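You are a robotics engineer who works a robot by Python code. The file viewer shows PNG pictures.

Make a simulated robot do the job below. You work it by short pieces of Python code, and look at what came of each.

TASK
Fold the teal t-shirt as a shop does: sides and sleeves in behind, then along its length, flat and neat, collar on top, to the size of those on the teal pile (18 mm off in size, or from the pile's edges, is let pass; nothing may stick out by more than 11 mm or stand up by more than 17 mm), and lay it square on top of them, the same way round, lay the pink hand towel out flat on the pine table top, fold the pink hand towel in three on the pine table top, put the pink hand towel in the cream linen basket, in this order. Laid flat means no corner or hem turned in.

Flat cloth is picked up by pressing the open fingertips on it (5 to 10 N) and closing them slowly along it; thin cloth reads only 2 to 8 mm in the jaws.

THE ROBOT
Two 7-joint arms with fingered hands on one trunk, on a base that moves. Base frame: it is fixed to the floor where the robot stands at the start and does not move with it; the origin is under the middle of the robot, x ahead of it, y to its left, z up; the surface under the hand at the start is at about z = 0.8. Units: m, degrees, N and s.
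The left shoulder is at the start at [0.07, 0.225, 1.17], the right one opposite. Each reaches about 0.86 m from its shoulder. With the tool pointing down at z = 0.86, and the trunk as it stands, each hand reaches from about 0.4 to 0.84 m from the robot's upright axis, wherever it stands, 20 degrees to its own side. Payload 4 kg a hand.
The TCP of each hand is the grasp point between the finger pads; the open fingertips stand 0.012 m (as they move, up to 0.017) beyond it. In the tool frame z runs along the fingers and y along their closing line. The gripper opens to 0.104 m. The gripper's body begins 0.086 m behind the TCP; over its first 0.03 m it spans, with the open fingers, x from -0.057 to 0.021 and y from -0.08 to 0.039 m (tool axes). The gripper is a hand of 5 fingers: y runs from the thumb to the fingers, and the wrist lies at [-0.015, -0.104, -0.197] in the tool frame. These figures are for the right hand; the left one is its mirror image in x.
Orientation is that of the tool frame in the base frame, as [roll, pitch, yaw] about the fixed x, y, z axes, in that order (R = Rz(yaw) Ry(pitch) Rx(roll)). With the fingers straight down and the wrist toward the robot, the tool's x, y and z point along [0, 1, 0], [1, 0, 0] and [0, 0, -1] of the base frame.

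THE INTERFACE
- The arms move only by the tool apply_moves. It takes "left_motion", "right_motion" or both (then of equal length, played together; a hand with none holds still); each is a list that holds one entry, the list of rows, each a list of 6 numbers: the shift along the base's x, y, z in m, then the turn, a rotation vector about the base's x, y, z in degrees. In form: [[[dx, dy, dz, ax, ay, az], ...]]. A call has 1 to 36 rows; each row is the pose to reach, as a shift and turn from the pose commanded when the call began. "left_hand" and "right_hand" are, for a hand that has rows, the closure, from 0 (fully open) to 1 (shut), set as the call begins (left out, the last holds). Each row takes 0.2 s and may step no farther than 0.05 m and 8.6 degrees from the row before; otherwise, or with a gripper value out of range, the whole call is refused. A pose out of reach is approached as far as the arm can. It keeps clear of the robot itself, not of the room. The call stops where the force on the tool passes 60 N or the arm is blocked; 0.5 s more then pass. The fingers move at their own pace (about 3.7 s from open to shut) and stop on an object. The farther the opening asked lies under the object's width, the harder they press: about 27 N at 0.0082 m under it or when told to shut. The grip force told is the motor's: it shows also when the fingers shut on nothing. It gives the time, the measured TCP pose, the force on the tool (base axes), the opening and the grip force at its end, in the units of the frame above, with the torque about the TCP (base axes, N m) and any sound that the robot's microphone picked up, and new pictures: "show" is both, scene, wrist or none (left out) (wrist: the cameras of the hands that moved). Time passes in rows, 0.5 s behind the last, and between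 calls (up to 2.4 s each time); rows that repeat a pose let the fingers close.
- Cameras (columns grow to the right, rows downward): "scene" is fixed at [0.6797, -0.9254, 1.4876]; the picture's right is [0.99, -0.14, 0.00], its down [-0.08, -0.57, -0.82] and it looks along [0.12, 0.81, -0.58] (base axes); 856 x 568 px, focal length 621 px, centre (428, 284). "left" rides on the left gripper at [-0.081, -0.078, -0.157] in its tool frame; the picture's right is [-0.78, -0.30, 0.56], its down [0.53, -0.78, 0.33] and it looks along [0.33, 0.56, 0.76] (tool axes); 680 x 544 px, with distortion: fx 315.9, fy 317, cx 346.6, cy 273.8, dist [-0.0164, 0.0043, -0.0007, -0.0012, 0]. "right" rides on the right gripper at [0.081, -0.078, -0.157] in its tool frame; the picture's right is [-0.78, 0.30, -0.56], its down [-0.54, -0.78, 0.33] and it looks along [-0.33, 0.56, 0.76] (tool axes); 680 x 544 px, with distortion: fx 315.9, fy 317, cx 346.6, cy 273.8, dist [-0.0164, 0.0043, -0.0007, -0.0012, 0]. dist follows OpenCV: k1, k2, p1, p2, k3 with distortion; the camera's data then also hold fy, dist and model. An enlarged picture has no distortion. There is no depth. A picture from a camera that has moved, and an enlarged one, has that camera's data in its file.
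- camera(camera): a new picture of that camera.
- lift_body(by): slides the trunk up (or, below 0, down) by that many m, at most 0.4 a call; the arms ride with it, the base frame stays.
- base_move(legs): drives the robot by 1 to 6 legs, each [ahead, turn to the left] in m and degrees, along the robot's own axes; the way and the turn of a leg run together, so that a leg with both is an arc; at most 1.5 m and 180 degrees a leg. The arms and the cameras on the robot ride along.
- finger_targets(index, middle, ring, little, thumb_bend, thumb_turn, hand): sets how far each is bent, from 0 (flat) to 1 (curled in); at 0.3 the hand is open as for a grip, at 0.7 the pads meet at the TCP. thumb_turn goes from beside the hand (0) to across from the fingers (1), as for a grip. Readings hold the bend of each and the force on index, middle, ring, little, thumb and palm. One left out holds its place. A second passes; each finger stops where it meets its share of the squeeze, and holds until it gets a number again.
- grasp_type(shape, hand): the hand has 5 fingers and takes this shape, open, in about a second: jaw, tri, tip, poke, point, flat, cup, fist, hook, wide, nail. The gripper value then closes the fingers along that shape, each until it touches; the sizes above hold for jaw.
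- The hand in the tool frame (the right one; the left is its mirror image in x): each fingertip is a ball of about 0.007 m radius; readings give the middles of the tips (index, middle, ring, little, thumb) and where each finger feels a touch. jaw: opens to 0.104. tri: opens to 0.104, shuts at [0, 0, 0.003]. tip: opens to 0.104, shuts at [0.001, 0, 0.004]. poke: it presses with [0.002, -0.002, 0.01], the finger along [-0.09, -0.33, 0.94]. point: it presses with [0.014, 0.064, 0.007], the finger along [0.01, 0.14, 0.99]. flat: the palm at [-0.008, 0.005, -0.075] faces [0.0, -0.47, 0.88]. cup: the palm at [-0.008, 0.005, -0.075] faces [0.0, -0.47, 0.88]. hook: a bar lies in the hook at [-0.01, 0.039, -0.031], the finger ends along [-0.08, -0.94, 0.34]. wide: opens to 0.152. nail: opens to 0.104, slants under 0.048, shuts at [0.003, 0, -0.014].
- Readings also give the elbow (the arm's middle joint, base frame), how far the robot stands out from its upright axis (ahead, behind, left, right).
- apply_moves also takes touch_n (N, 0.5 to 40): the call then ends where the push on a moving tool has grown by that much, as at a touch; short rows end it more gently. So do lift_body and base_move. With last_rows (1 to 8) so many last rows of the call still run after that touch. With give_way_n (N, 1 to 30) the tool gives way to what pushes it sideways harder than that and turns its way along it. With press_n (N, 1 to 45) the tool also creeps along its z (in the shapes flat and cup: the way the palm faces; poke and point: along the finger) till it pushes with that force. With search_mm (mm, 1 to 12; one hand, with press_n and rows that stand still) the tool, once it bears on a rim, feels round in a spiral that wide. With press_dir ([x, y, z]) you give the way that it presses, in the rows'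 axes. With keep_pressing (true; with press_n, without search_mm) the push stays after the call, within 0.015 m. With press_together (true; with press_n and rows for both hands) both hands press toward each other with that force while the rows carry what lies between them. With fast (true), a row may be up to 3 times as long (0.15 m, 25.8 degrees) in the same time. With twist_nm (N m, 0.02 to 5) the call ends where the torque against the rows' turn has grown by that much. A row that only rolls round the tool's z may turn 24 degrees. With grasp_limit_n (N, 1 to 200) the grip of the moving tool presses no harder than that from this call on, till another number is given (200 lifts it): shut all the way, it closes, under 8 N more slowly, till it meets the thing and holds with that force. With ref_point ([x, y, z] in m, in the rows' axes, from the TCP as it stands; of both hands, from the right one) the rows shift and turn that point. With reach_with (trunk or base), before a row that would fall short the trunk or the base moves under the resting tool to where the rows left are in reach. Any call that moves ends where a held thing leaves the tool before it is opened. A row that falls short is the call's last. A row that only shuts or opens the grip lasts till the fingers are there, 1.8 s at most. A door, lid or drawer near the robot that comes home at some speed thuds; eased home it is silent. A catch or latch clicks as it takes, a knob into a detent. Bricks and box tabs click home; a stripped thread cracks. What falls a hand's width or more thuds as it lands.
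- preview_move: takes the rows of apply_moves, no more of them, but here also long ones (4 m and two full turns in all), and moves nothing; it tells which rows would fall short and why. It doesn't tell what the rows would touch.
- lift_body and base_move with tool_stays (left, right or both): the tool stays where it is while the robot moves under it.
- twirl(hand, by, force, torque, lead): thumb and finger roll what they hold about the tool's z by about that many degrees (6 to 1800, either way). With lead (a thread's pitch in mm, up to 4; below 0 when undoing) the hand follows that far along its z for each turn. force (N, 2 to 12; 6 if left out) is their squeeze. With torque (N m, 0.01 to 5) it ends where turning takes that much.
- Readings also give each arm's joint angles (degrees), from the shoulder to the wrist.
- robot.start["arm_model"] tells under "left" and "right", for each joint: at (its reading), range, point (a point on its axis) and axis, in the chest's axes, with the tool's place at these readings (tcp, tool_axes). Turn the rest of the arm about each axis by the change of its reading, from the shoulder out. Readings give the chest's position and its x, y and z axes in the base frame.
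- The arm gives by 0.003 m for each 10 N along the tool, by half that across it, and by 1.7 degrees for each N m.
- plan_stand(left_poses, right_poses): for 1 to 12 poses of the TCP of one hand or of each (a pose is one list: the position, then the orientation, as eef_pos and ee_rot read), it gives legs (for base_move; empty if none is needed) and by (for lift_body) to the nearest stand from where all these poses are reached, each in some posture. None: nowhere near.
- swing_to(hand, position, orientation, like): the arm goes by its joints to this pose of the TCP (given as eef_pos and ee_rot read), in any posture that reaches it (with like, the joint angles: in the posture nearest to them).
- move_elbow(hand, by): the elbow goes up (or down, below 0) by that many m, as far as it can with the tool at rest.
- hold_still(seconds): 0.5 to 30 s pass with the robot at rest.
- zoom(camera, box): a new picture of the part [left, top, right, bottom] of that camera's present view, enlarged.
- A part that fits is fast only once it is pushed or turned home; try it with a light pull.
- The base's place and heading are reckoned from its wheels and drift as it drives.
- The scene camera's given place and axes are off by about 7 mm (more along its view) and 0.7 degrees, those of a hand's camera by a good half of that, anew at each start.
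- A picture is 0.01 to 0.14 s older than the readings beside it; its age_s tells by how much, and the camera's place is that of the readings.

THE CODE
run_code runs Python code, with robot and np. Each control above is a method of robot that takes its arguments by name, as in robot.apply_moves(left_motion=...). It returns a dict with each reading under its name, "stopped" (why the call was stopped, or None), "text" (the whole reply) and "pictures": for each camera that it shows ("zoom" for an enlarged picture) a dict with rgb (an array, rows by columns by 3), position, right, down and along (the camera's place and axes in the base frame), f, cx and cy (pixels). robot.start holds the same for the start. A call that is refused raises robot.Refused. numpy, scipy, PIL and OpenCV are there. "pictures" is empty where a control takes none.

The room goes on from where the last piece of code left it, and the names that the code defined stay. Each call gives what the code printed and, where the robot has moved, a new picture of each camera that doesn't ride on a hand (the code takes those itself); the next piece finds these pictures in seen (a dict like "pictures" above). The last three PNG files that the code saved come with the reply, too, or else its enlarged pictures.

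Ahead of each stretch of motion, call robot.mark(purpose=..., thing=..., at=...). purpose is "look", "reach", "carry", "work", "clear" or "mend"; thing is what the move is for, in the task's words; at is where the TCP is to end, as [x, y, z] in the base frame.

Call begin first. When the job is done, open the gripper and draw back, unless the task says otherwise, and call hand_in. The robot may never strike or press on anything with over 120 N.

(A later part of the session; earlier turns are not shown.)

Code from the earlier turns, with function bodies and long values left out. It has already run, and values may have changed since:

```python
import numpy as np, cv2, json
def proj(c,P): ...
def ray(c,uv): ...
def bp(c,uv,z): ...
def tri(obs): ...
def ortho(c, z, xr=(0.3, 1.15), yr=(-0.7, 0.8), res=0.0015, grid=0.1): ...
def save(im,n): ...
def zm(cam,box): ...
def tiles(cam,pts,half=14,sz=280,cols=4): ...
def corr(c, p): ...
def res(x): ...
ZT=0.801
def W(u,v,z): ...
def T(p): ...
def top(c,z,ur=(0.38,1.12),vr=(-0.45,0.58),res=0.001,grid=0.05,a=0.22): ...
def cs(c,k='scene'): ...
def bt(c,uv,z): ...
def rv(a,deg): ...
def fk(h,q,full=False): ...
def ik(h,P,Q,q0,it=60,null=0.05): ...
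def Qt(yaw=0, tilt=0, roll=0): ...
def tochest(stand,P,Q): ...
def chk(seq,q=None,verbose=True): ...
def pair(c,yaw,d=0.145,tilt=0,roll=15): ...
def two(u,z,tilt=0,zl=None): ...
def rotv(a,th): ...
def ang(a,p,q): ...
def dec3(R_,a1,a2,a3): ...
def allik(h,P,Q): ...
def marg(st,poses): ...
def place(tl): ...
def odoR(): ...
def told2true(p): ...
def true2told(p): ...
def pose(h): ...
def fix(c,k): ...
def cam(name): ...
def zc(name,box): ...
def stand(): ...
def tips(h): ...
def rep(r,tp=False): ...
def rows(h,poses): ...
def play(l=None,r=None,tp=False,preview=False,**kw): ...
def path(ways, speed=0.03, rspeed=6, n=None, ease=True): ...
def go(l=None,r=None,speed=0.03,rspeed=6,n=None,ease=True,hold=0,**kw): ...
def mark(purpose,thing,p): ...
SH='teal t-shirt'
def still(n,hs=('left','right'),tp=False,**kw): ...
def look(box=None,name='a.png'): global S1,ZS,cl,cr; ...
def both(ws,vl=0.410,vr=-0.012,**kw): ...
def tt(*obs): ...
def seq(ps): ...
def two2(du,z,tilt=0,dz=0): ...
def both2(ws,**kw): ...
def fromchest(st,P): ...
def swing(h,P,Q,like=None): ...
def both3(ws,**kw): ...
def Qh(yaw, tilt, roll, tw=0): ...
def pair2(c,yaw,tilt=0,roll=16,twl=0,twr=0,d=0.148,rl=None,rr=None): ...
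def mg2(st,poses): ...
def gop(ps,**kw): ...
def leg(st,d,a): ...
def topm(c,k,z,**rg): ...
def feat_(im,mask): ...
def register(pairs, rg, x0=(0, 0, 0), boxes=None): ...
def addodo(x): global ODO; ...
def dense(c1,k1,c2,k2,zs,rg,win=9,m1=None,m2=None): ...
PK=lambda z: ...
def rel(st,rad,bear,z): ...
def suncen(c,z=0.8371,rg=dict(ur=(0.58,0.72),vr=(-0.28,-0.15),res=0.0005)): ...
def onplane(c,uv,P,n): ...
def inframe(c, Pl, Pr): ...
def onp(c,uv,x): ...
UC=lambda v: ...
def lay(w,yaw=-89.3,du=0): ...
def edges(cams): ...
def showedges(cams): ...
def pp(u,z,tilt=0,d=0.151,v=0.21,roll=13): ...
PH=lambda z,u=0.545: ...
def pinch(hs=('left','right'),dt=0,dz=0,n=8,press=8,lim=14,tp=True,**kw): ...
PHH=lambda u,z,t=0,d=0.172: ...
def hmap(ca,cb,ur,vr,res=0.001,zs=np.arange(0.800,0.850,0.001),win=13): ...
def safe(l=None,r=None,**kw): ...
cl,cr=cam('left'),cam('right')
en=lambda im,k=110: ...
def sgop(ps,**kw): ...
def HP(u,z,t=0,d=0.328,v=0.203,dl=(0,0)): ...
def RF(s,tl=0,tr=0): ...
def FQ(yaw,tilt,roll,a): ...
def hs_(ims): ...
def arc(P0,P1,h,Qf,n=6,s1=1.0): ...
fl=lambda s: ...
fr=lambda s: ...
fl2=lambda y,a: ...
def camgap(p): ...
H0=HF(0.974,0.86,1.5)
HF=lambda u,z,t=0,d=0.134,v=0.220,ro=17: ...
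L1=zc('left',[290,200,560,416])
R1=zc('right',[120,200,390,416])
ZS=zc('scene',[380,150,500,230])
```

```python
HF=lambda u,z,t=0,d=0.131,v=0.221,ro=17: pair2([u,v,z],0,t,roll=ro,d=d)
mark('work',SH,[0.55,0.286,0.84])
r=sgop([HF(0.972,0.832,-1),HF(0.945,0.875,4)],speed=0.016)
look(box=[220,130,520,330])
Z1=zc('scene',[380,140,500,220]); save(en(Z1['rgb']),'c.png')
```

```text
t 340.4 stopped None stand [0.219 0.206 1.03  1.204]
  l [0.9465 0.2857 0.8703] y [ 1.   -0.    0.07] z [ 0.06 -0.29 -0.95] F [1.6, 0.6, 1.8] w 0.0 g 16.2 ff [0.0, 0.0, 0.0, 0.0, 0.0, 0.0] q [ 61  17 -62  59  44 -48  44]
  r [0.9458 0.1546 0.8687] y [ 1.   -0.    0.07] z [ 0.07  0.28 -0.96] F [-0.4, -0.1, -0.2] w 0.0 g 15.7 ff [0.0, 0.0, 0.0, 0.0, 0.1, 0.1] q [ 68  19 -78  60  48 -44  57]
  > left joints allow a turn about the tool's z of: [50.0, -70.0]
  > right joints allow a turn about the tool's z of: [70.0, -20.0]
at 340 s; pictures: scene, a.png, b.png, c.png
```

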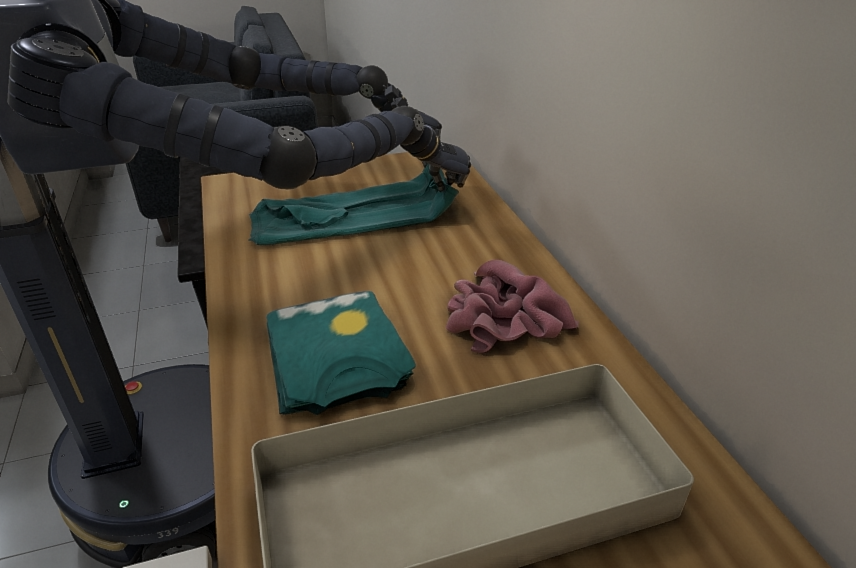

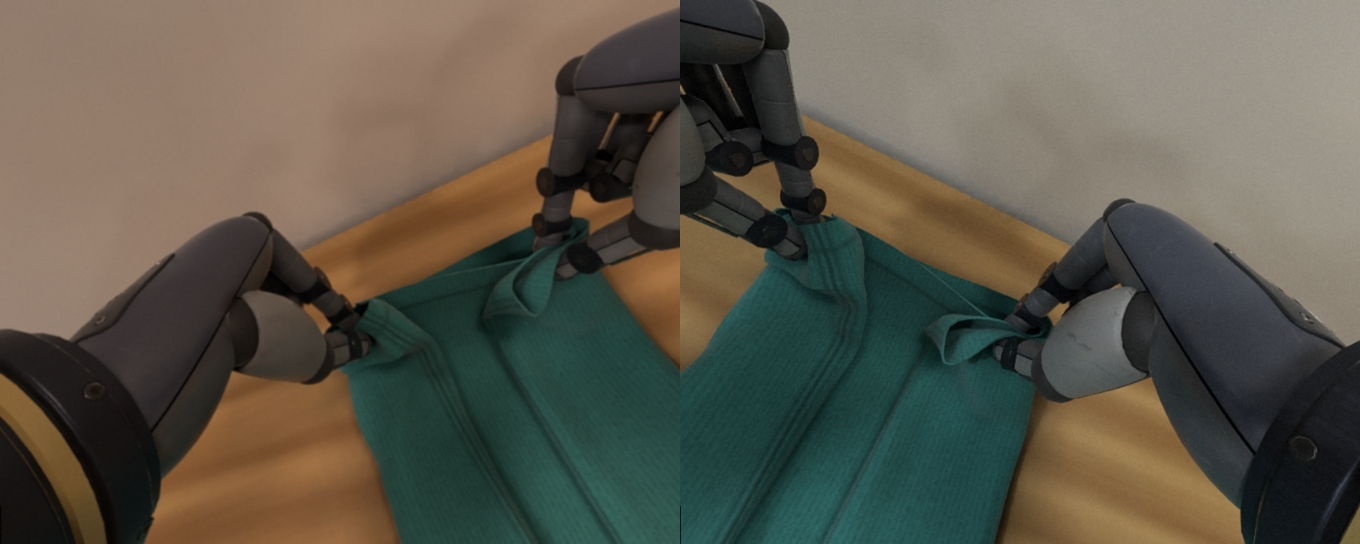

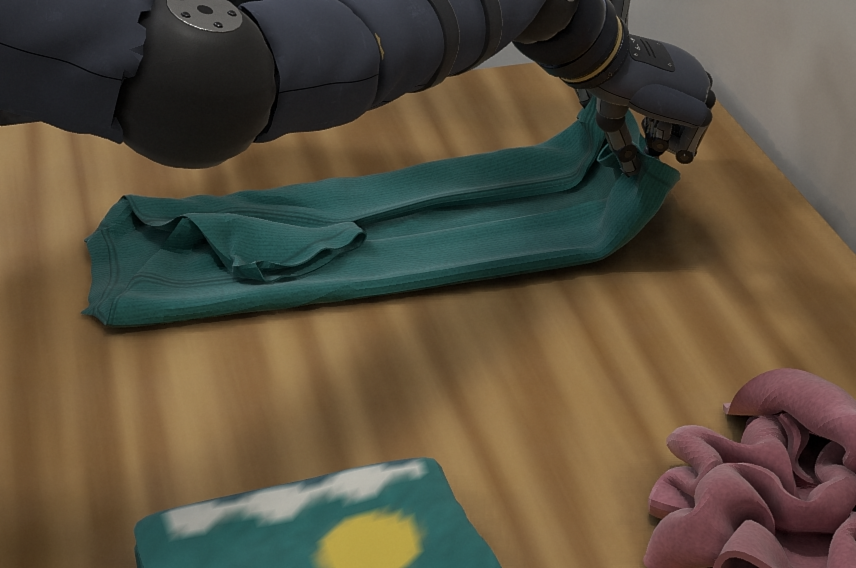

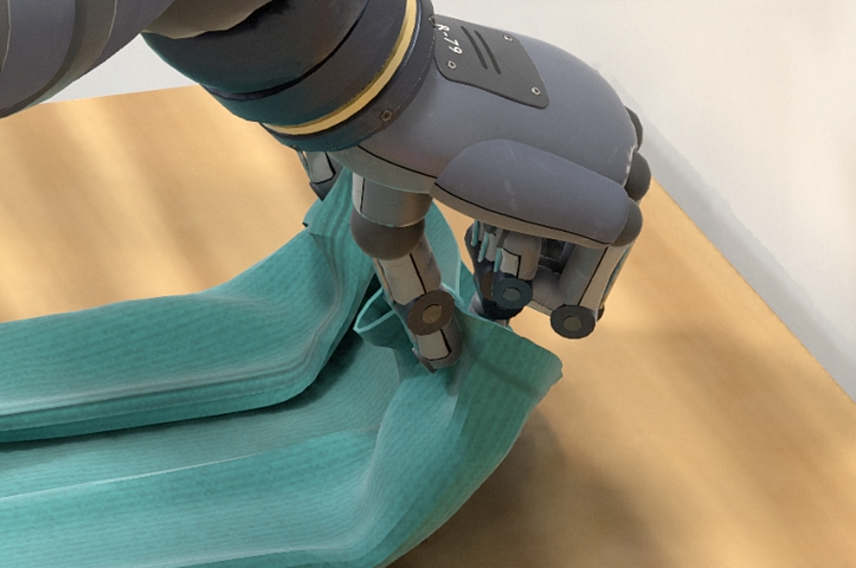

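```python
r=sgop([HF(0.89,0.925,9),HF(0.83,0.962,13)],speed=0.024)
r=rep(robot.base_move(legs=[[-0.15,0]]))
r=sgop([HF(0.625,0.915,20),HF(0.575,0.865,25)],speed=0.02)
look(box=[200,120,440,280])
save(hs_([en(top(c,0.815,ur=(0.45,0.85),vr=(0.05,0.40),res=0.0008)) for c in (cl,cr,ZS)]),'c.png')
```

```text
t 342.9 stopped None stand [0.219 0.206 1.03  1.203]
  l [0.8302 0.2873 0.962 ] y [0.97 0.   0.22] z [ 0.21 -0.29 -0.93] F [2.3, 0.2, -0.1] w 0.0 g 16.1 ff [0.0, 0.0, 0.1, 0.1, 0.1, 0.0] q [ 55  34 -60 105  28 -65  67]
  r [0.8299 0.1556 0.962 ] y [0.97 0.   0.23] z [ 0.22  0.3  -0.93] F [1.3, -0.3, -1.1] w 0.0 g 15.1 ff [0.1, 0.0, 0.0, 0.1, 0.1, 0.0] q [ 68  37 -78 105  29 -62  81]
  > left joints allow a turn about the tool's z of: [200.0, -130.0]
  > right joints allow a turn about the tool's z of: [120.0, -40.0]
t 344.5 stopped None stand [0.062 0.203 1.13  1.203]
  l [0.6807 0.2855 0.9601] y [0.98 0.   0.22] z [ 0.21 -0.29 -0.93] F [0.4, 1.3, 0.7] w 0.0 g 16.1 ff [0.0, 0.1, 0.1, 0.0, 0.1, 0.1] q [ 55  34 -60 105  28 -65  67]
  r [0.6808 0.1536 0.9601] y [0.97 0.   0.22] z [ 0.21  0.3  -0.93] F [-0.9, -1.0, -1.6] w 0.0 g 16.1 ff [0.1, 0.1, 0.0, 0.0, 0.0, 0.0] q [ 68  37 -78 105  29 -62  81]
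t 347.0 stopped None stand [0.062 0.203 1.13  1.204]
  l [0.5725 0.2863 0.8673] y [ 0.9  -0.    0.43] z [ 0.41 -0.29 -0.86] F [2.4, 1.2, 0.4] w 0.0 g 15.9 ff [0.1, 0.1, 0.0, 0.0, 0.0, 0.1] q [ 30  41 -64 120 -12 -57  84]
  r [0.5719 0.1554 0.8668] y [0.91 0.   0.42] z [ 0.4   0.29 -0.87] F [0.0, -1.0, -0.6] w 0.0 g 16.0 ff [0.1, 0.0, 0.0, 0.0, 0.1, 0.1] q [ 46  41 -84 120 -13 -66  99]
  > left joints allow a turn about the tool's z of: [330.0, -90.0]
  > right joints allow a turn about the tool's z of: [80.0, -330.0]
at 347 s; pictures: scene, a.png, b.png, c.png
```

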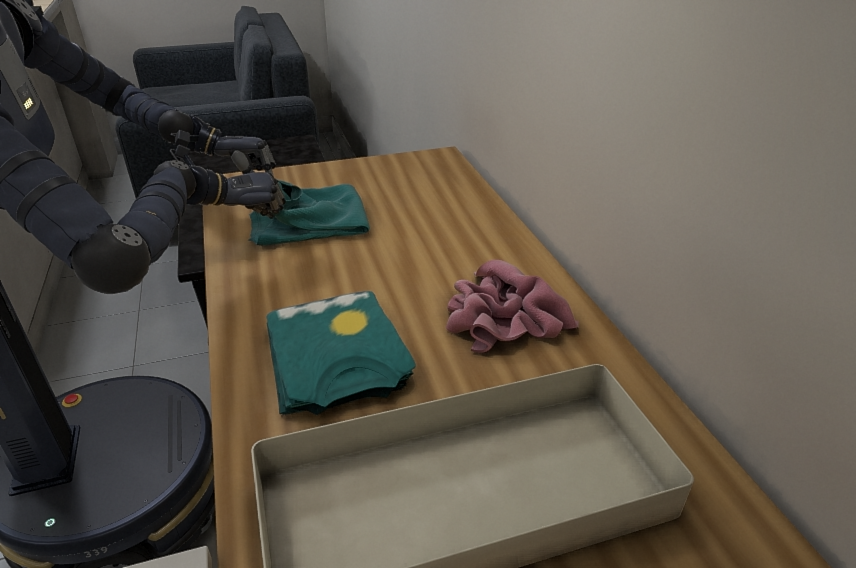

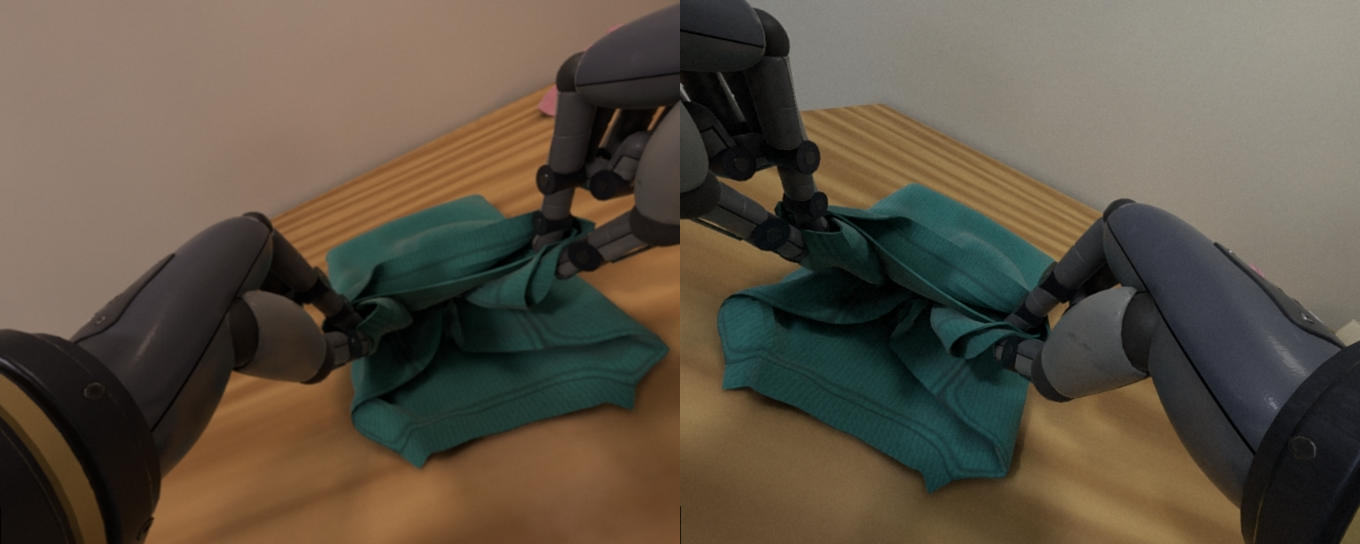

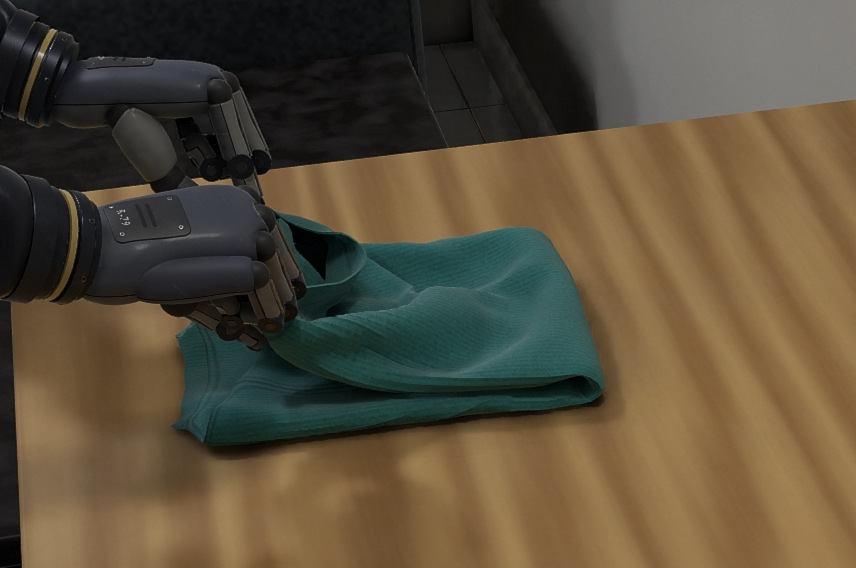

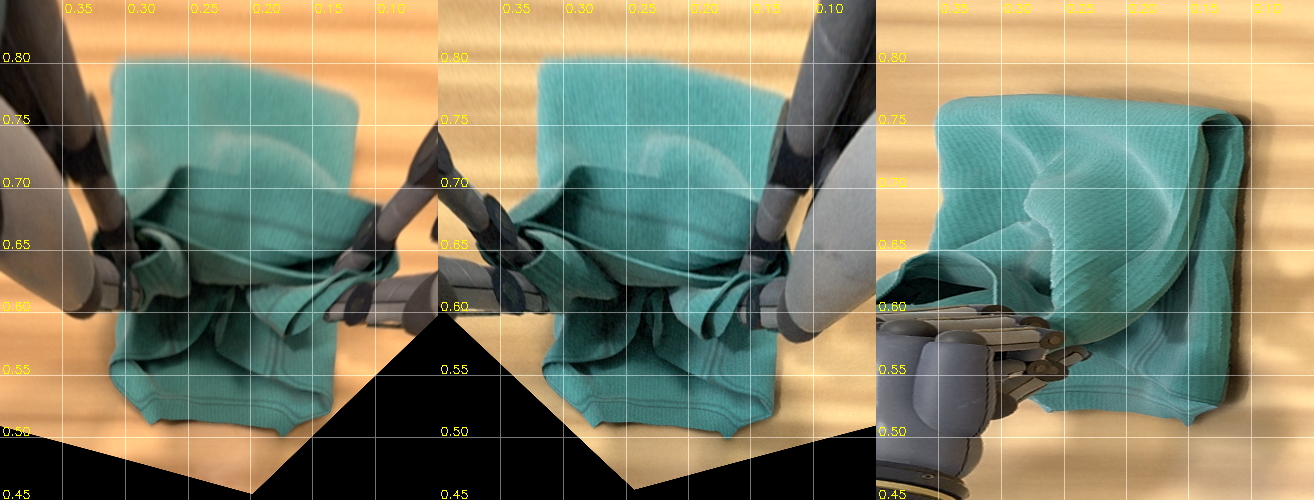

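```python
Z1=zc('scene',[235,165,385,265]); L1=zc('left',[320,180,680,480]); R1=zc('right',[20,170,380,500])
save(en(Z1['rgb']),'a.png'); save(hs_([en(L1['rgb']),en(R1['rgb'])]),'b.png')
print(bt(cl,(633,408),0.806),bt(cr,(930-680,493),0.806),bt(ZS,(172,425),0.806))
print(bt(cl,(421,469),0.806),bt(cr,(722-680,389),0.806),bt(ZS,(174,333),0.806))
```

```text
[0.5047 0.1692 0.806 ] [0.5019 0.1674 0.806 ] [0.5097 0.1676 0.806 ]
[0.514  0.2805 0.806 ] [0.5121 0.2812 0.806 ] [0.5198 0.2833 0.806 ]
at 347 s; pictures: a.png, b.png
```

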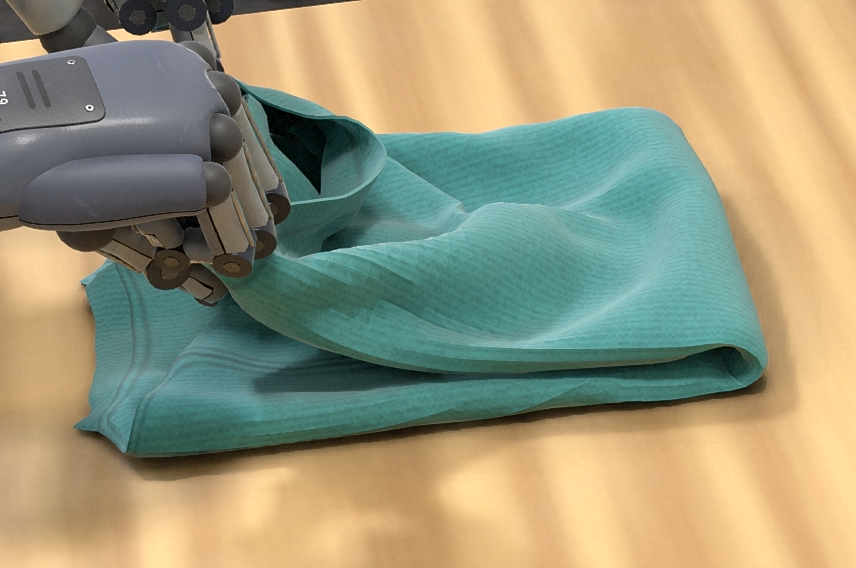

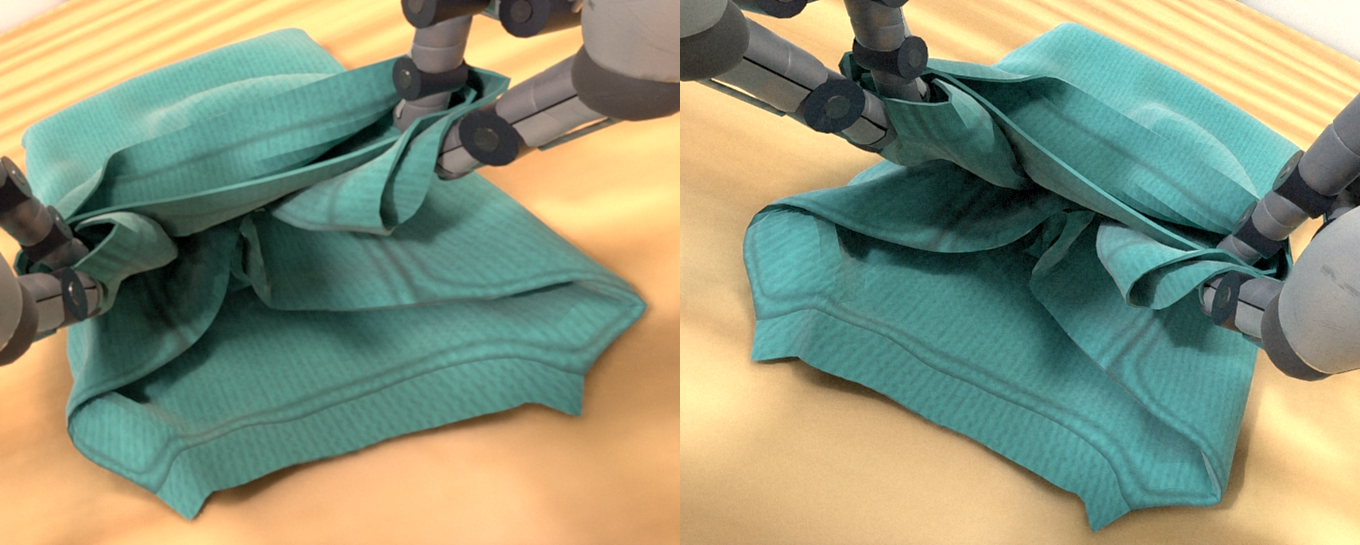

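```python
addodo([0.0065,0,0])
r=sgop([HF(0.562,0.852,27,d=0.134,v=0.223),HF(0.554,0.838,28,d=0.136,v=0.223)],speed=0.012)
look(box=[235,165,385,265])
save(hs_([en(top(c,0.815,ur=(0.45,0.85),vr=(0.05,0.40),res=0.0008)) for c in (cl,cr,ZS)]),'c.png')
```

```text
ODO [0.00363691 0.00195261 0.21047346]
t 348.6 stopped None stand [0.069 0.203 1.13  1.204]
  l [0.5541 0.2909 0.8372] y [ 0.89 -0.    0.47] z [ 0.44 -0.29 -0.85] F [1.7, -1.2, 1.4] w 0.0 g 16.0 ff [0.0, 0.1, 0.1, 0.0, 0.1, 0.0] q [ 22  42 -65 120 -24 -54  89]
  r [0.5542 0.155  0.8379] y [ 0.88 -0.01  0.47] z [ 0.45  0.29 -0.84] F [-0.2, -1.3, 0.1] w 0.0 g 16.0 ff [0.0, 0.0, 0.1, 0.0, 0.0, 0.1] q [ 41  41 -88 119 -25 -66 104]
  > left joints allow a turn about the tool's z of: [320.0, -100.0]
  > right joints allow a turn about the tool's z of: [100.0, -330.0]
at 349 s; pictures: scene, a.png, b.png, c.png
```

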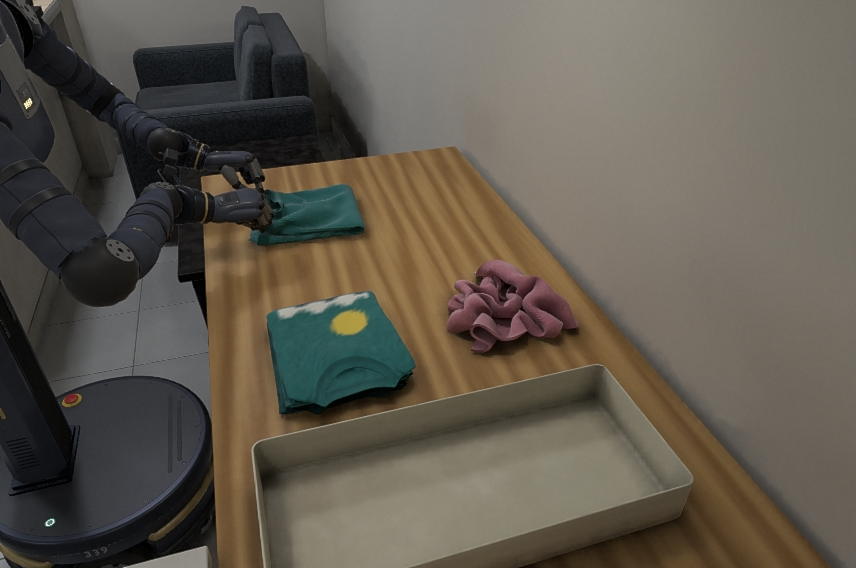

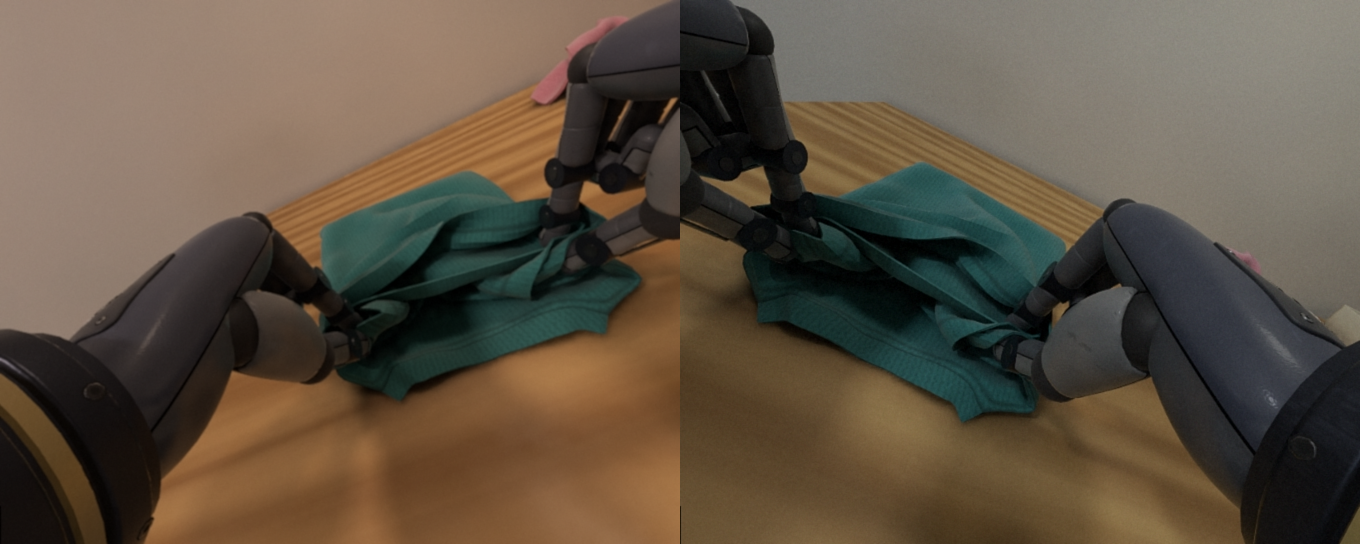

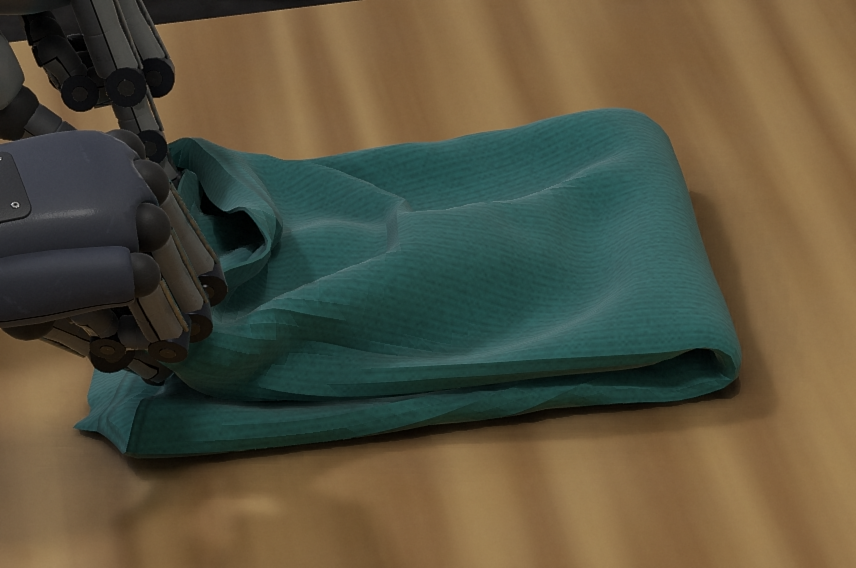

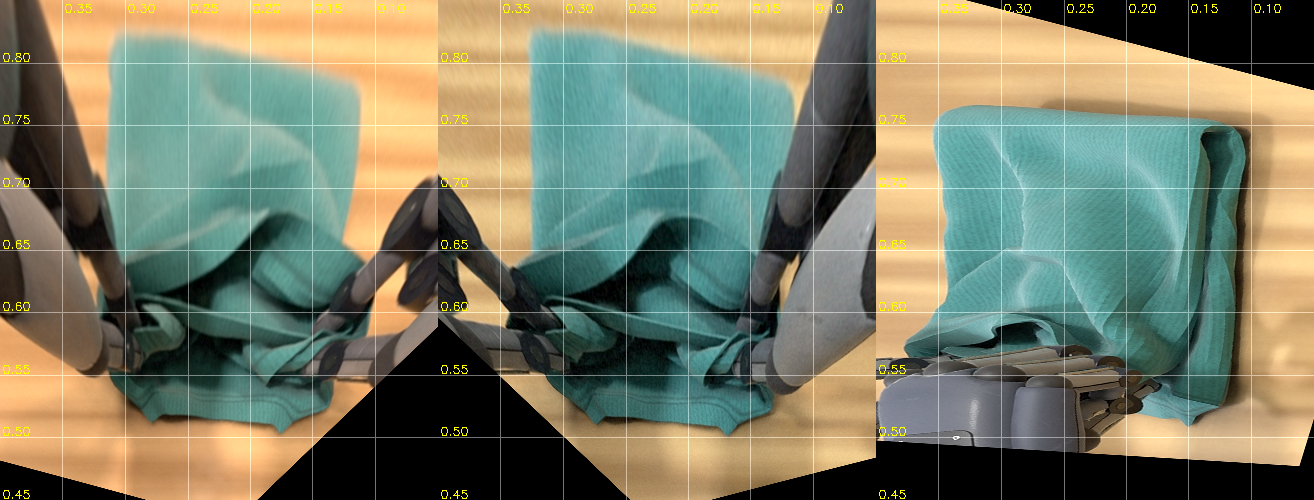

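```python
mark('clear',SH,[0.54,0.298,0.90])
r=sgop([HF(0.551,0.845,28,d=0.138,v=0.223)],n=5,ease=False,left_hand=0.6,right_hand=0.6)
r=sgop([HF(0.541,0.872,22,d=0.143,v=0.223),HF(0.54,0.905,5,d=0.152,v=0.223,ro=14)],speed=0.02,tp=True)
look(box=[235,165,385,265])
save(hs_([en(top(c,0.815,ur=(0.45,0.85),vr=(0.05,0.40),res=0.0008)) for c in (cl,cr,ZS)]),'c.png')
```

```text
t 350.8 stopped None stand [0.069 0.203 1.13  1.203]
  l [0.5508 0.2923 0.8457] y [0.88 0.   0.47] z [ 0.45 -0.29 -0.85] F [1.7, 0.1, -0.1] w 0.042 g 0.2 ff [0.0, 0.1, 0.0, 0.0, 0.0, 0.0] q [ 23  43 -66 122 -23 -56  89]
  r [0.5517 0.1541 0.8446] y [0.88 0.   0.47] z [ 0.45  0.29 -0.84] F [-1.2, -1.2, -1.1] w 0.0423 g 0.0 ff [0.1, 0.0, 0.1, 0.0, 0.0, 0.1] q [ 41  41 -87 121 -25 -67 104]
  > left joints allow a turn about the tool's z of: [320.0, -100.0]
  > right joints allow a turn about the tool's z of: [100.0, -330.0]
t 352.5 stopped None stand [0.069 0.203 1.13  1.204]
  l [0.5398 0.2984 0.9048] y [1.   0.   0.09] z [ 0.09 -0.24 -0.97] F [0.4, 2.2, 0.2] w 0.042 g 0.0 ff [0.1, 0.1, 0.0, 0.1, 0.0, 0.0] q [ 40  42 -60 128  22 -78  74]
    tips [[0.568, 0.2974, 0.9032], [0.5321, 0.3167, 0.9473], [0.5277, 0.3364, 0.952], [0.526, 0.3482, 0.9552], [0.5112, 0.2973, 0.8993]]
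  r [0.5395 0.1471 0.906 ] y [1.   0.   0.08] z [ 0.08  0.24 -0.97] F [-1.2, 0.6, -0.8] w 0.0423 g 0.1 ff [0.1, 0.1, 0.0, 0.1, 0.0, 0.0] q [ 56  42 -78 128  23 -78  89]
    tips [[0.5682, 0.1486, 0.9043], [0.5332, 0.1282, 0.9495], [0.5286, 0.1094, 0.9527], [0.528, 0.0968, 0.9556], [0.5101, 0.1479, 0.9004]]
  > left joints allow a turn about the tool's z of: [240.0, -90.0]
  > right joints allow a turn about the tool's z of: [90.0, -60.0]
at 353 s; pictures: scene, a.png, b.png, c.png
```

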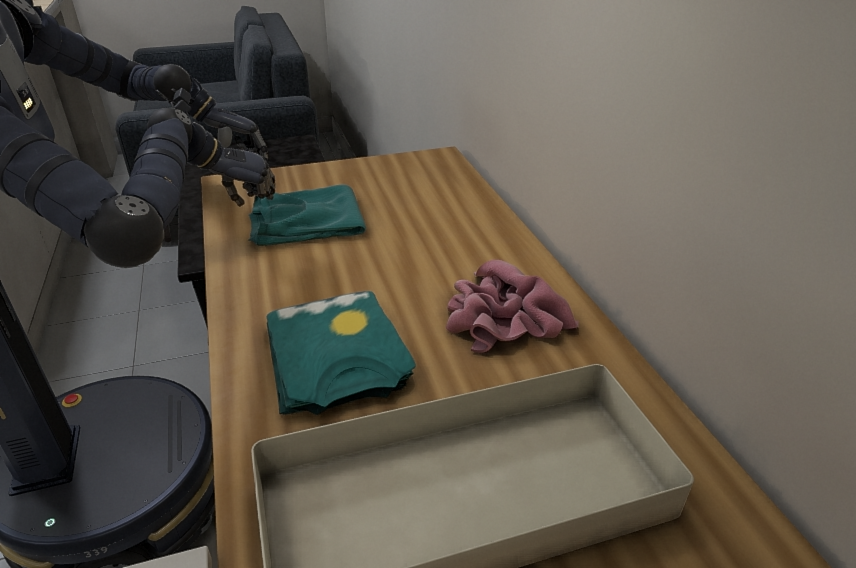

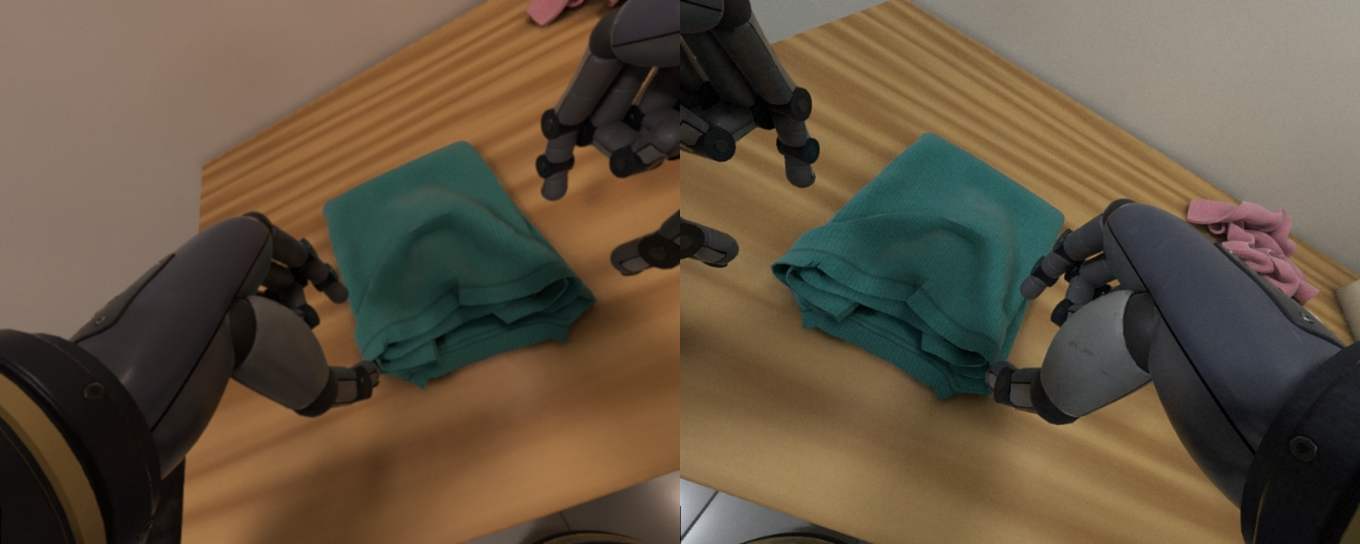

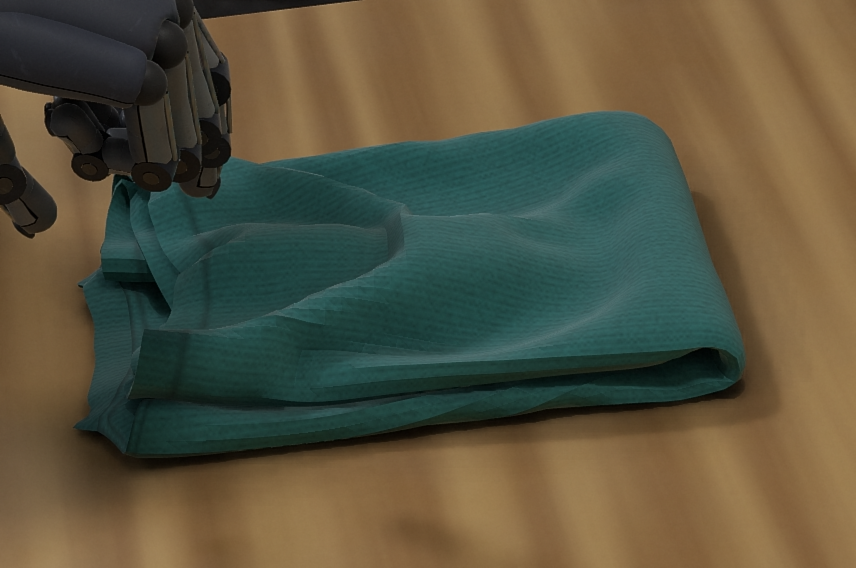

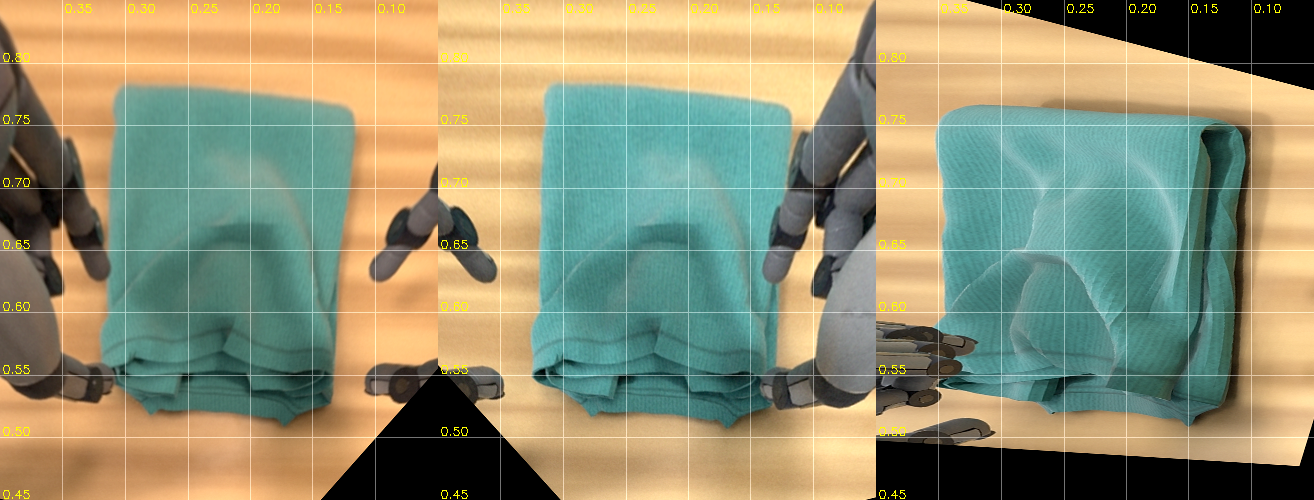

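```python
L1=zc('left',[310,130,610,400]); R1=zc('right',[80,120,390,410])
save(hs_([en(L1['rgb'],90),en(R1['rgb'],90)]),'a.png')
L2=zc('left',[355,240,605,400]); R2=zc('right',[85,240,335,410]); save(hs_([en(L2['rgb'],80),en(R2['rgb'],80)]),'b.png')
ur=(0.49,0.79); vr=(0.10,0.34)
H,C=hmap(L1,R1,ur,vr,res=0.0005,zs=np.arange(0.800,0.860,0.001),win=27)
hm=cv2.applyColorMap(np.uint8(np.clip((H-0.8)/0.06,0,1)*255),cv2.COLORMAP_JET)[...,::-1].copy(); hm[C<0.35]=0
save(hs_([en(top(R1,0.825,ur=ur,vr=vr,res=0.0005,grid=0.02),90),hm]),'c.png')
for u in (0.56,0.60,0.63,0.66,0.70,0.73):
    print(u,[int(round((H[int((ur[1]-u)/0.0005),int((vr[1]-v)/0.0005)]-ZT)*1000)) for v in (0.30,0.28,0.26,0.24,0.22,0.20,0.18,0.16,0.145)])
```

```text
0.56 [39, 40, 46, 15, 34, 37, 36, 4, 27]
0.6 [35, 37, 28, 30, 42, 29, 28, 35, -1]
0.63 [35, 36, 34, 30, 46, 33, 41, 29, 20]
0.66 [36, 25, 21, 32, 13, 34, 33, 20, 17]
0.7 [35, 28, 22, 26, 45, 28, 5, 18, 22]
0.73 [13, 37, 34, 33, 27, 28, 27, 29, 28]
at 353 s; pictures: a.png, b.png, c.png
```

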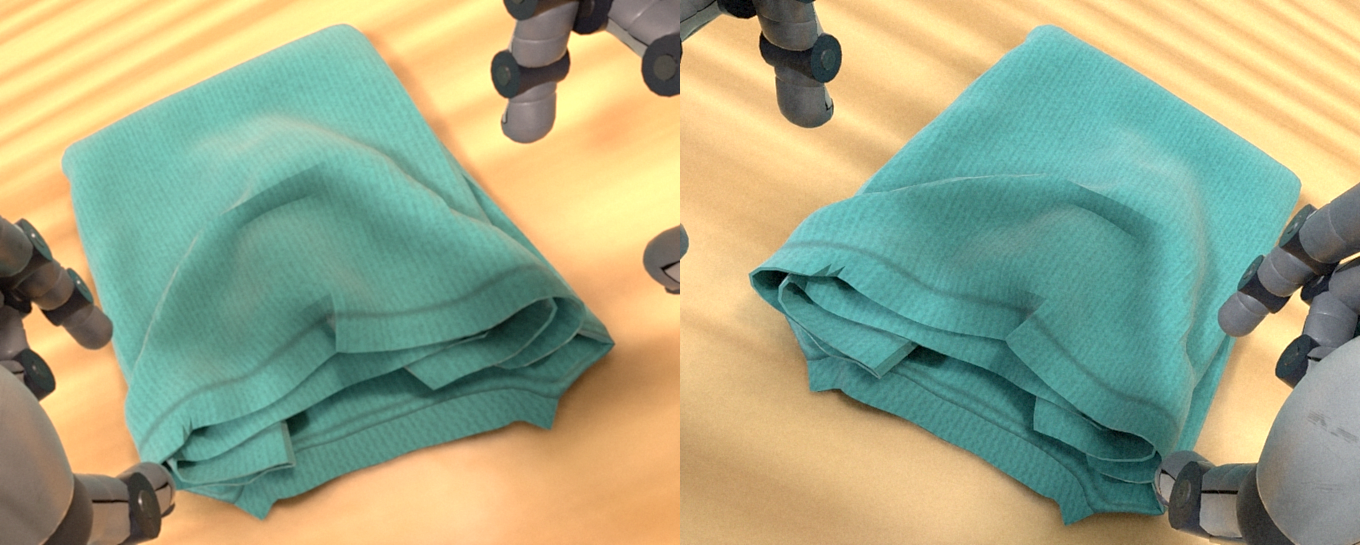

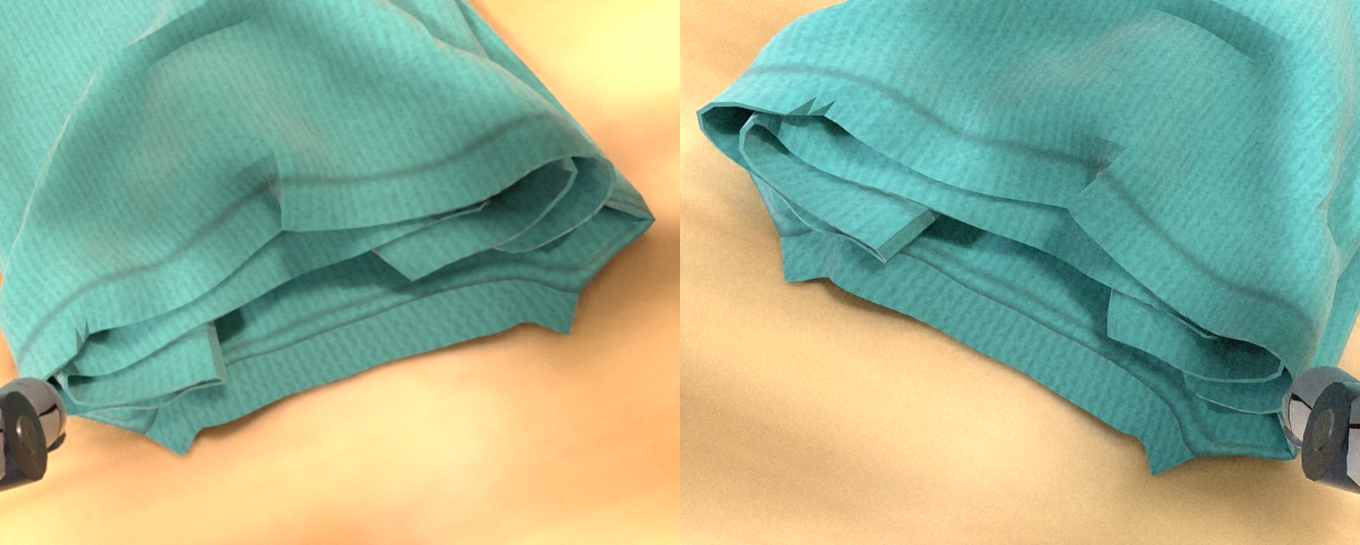

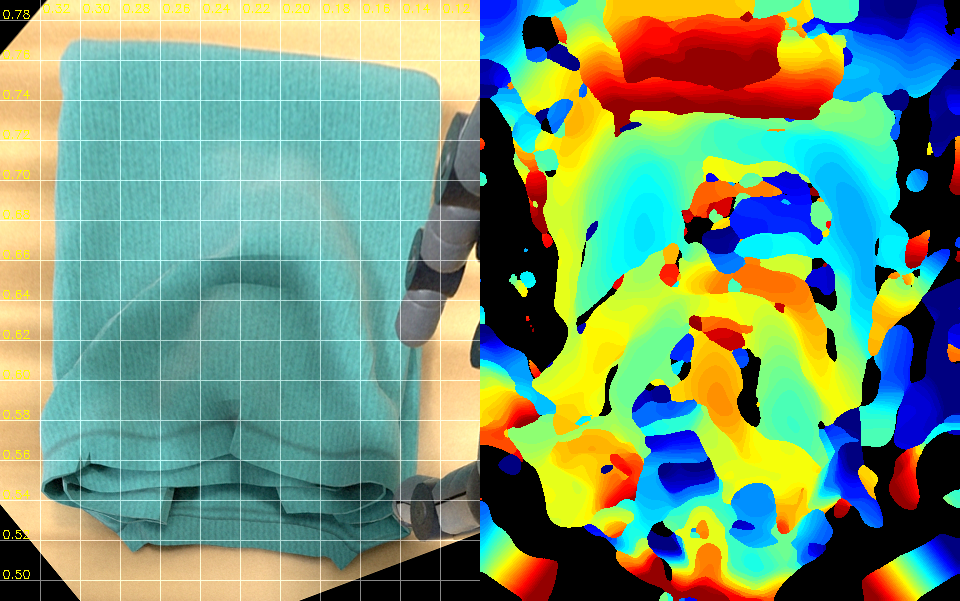

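```python
def LP(v,z,t,u=0.620,d=0.148,ro=14,yaw=-90,twl=0,twr=0): return pair2([u,v,z],yaw,t,roll=ro,d=d,twl=twl,twr=twr)
print(camgap(LP(0,0.9,0)),camgap(LP(0,0.9,0,ro=13)))
way=[(-0.13,1.09,0),(-0.15,1.05,-5),(-0.22,0.98,-20),(-0.29,0.91,-35),(-0.335,0.865,-45)]
res=[]
for hd in (-45,-55,-65,-75):
    for sv in (0.0,0.05,0.1,0.15,0.2):
        for cz in (1.2,1.3):
            m=[mg2((0.22,sv,hd,cz),LP(*w)) for w in way]
            res.append((np.min(m),hd,sv,cz,m))
res.sort(key=lambda x:-x[0])
for x in res[:10]: print(x)
```

```text
0.06677556756158409 0.06078668056876535
(5, -55, 0.05, 1.2, [[24, 5], [26, 9], [43, 25], [42, 39], [24, 42]])
(4, -45, 0.0, 1.2, [[26, 4], [28, 4], [44, 13], [41, 31], [25, 43]])
(3, -65, 0.1, 1.2, [[23, 3], [26, 7], [43, 21], [42, 28], [22, 27]])
(1, -75, 0.15, 1.2, [[23, 1], [26, 3], [44, 12], [41, 13], [17, 1]])
(-3, -55, 0.0, 1.2, [[20, -3], [21, 2], [35, 18], [41, 34], [37, 40]])
(-3, -65, 0.05, 1.2, [[19, -3], [20, 1], [35, 16], [41, 26], [37, 27]])
(-5, -55, 0.0, 1.3, [[18, -5], [22, 1], [38, 20], [47, 34], [31, 37]])
(-5, -65, 0.05, 1.3, [[17, -5], [21, 1], [38, 16], [47, 25], [29, 24]])
(-5, -75, 0.1, 1.2, [[19, -5], [21, -2], [36, 9], [41, 14], [37, 10]])
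(-6, -75, 0.1, 1.3, [[17, -6], [21, -1], [39, 10], [49, 12], [25, 1]])
at 353 s; pictures: none, as the robot has not moved
```

```python
res=[]
for t0 in (0,-15,-25):
  way=[(-0.135,1.09,t0),(-0.15,1.05,t0-3),(-0.22,0.98,(t0-40)/2),(-0.29,0.91,-38),(-0.335,0.865,-45)]
  for su in (0.14,0.18,0.22):
    for hd in (-45,-55,-65):
      for sv in (0.03,0.08,0.13):
        for cz in (1.12,1.2):
            m=[mg2((su,sv,hd,cz),LP(*w)) for w in way]
            res.append((np.min(m),t0,su,hd,sv,cz,m))
res.sort(key=lambda x:-x[0])
for x in res[:12]: print(x)
```

```text
(18, -25, 0.22, -55, 0.03, 1.12, [[28, 18], [28, 20], [34, 30], [35, 38], [31, 42]])
(16, -25, 0.22, -55, 0.03, 1.2, [[30, 16], [35, 18], [37, 29], [39, 38], [34, 41]])
(15, -15, 0.22, -45, 0.03, 1.12, [[37, 21], [38, 21], [38, 27], [33, 34], [15, 42]])
(15, -25, 0.22, -45, 0.03, 1.12, [[31, 26], [32, 26], [36, 29], [33, 34], [15, 42]])
(14, 0, 0.22, -45, 0.03, 1.12, [[34, 14], [34, 15], [42, 23], [33, 34], [15, 42]])
(14, -25, 0.22, -65, 0.08, 1.12, [[31, 14], [33, 16], [30, 23], [33, 28], [30, 28]])
(13, 0, 0.22, -55, 0.08, 1.12, [[33, 13], [33, 15], [42, 30], [33, 41], [13, 44]])
(13, -15, 0.22, -55, 0.03, 1.12, [[35, 13], [34, 16], [35, 28], [35, 38], [31, 42]])
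(13, -15, 0.22, -55, 0.08, 1.12, [[34, 19], [34, 22], [38, 33], [33, 41], [13, 44]])
(13, -25, 0.18, -55, 0.03, 1.12, [[28, 13], [27, 15], [32, 24], [34, 32], [28, 36]])
(13, -25, 0.22, -55, 0.08, 1.12, [[28, 24], [30, 26], [33, 35], [33, 41], [13, 44]])
(13, -25, 0.22, -65, 0.08, 1.2, [[33, 13], [34, 15], [37, 23], [39, 27], [32, 27]])
at 353 s; pictures: none, as the robot has not moved
```

```python
def GP(z,t,du=0): return {'left':(np.array([0.548+du,0.297,z]),Qh(0,t,14)),'right':(np.array([0.539+du,0.150,z]),Qh(0,t,-14))}
mark('reach',SH,[0.548,0.297,0.817])
r=sgop([GP(0.86,7),GP(0.821,7)],speed=0.014,left_hand=0.56,right_hand=0.56)
r=still(4,press_n=7,tp=True)
L1=zc('left',[280,200,620,472]); R1=zc('right',[60,200,400,472]); save(hs_([en(L1['rgb'],90),en(R1['rgb'],90)]),'a.png')
ZS=zc('scene',[235,165,385,265]); save(en(ZS['rgb']),'b.png')
```

```text
t 354.8 stopped None stand [0.069 0.203 1.13  1.203]
  l [0.5486 0.297  0.8211] y [0.99 0.   0.12] z [ 0.12 -0.24 -0.96] F [2.1, 1.7, 3.2] w 0.0448 g 0.1 ff [0.1, 0.0, 0.1, 0.0, 0.0, 0.1] q [ 33  41 -65 118  10 -65  76]
  r [0.539  0.1497 0.8208] y [0.99 0.   0.12] z [ 0.11  0.24 -0.96] F [-0.7, -1.7, 0.1] w 0.0454 g 0.1 ff [0.0, 0.1, 0.0, 0.0, 0.1, 0.1] q [ 48  40 -84 119   8 -69  93]
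  > left joints allow a turn about the tool's z of: [60.0, -70.0]
  > right joints allow a turn about the tool's z of: [100.0, -350.0]
t 356.1 stopped None stand [0.069 0.203 1.13  1.204]
  l [0.5486 0.2964 0.8177] y [0.99 0.   0.12] z [ 0.12 -0.24 -0.96] F [2.3, 1.1, 2.4] w 0.0459 g 0.0 ff [0.0, 0.0, 0.0, 0.0, 0.0, 0.1] q [ 32  41 -65 118   9 -65  76]
    tips [[0.5788, 0.2957, 0.8176], [0.5393, 0.3165, 0.8604], [0.5353, 0.3345, 0.8646], [0.5335, 0.3463, 0.8677], [0.5187, 0.2958, 0.8106]]
  r [0.5401 0.1514 0.8165] y [0.99 0.01 0.12] z [ 0.11  0.24 -0.96] F [-1.0, -2.9, 8.3] w 0.0454 g 0.0 ff [0.0, 0.0, 0.0, 0.0, 7.9, 0.0] q [ 47  40 -84 118   7 -69  93]
    tips [[0.5706, 0.1525, 0.8161], [0.5323, 0.1325, 0.8598], [0.5277, 0.1137, 0.8628], [0.527, 0.1011, 0.8657], [0.5091, 0.1512, 0.8095]]
  > left joints allow a turn about the tool's z of: [60.0, -70.0]
  > right joints allow a turn about the tool's z of: [100.0, -350.0]
at 356 s; pictures: scene, a.png, b.png
```

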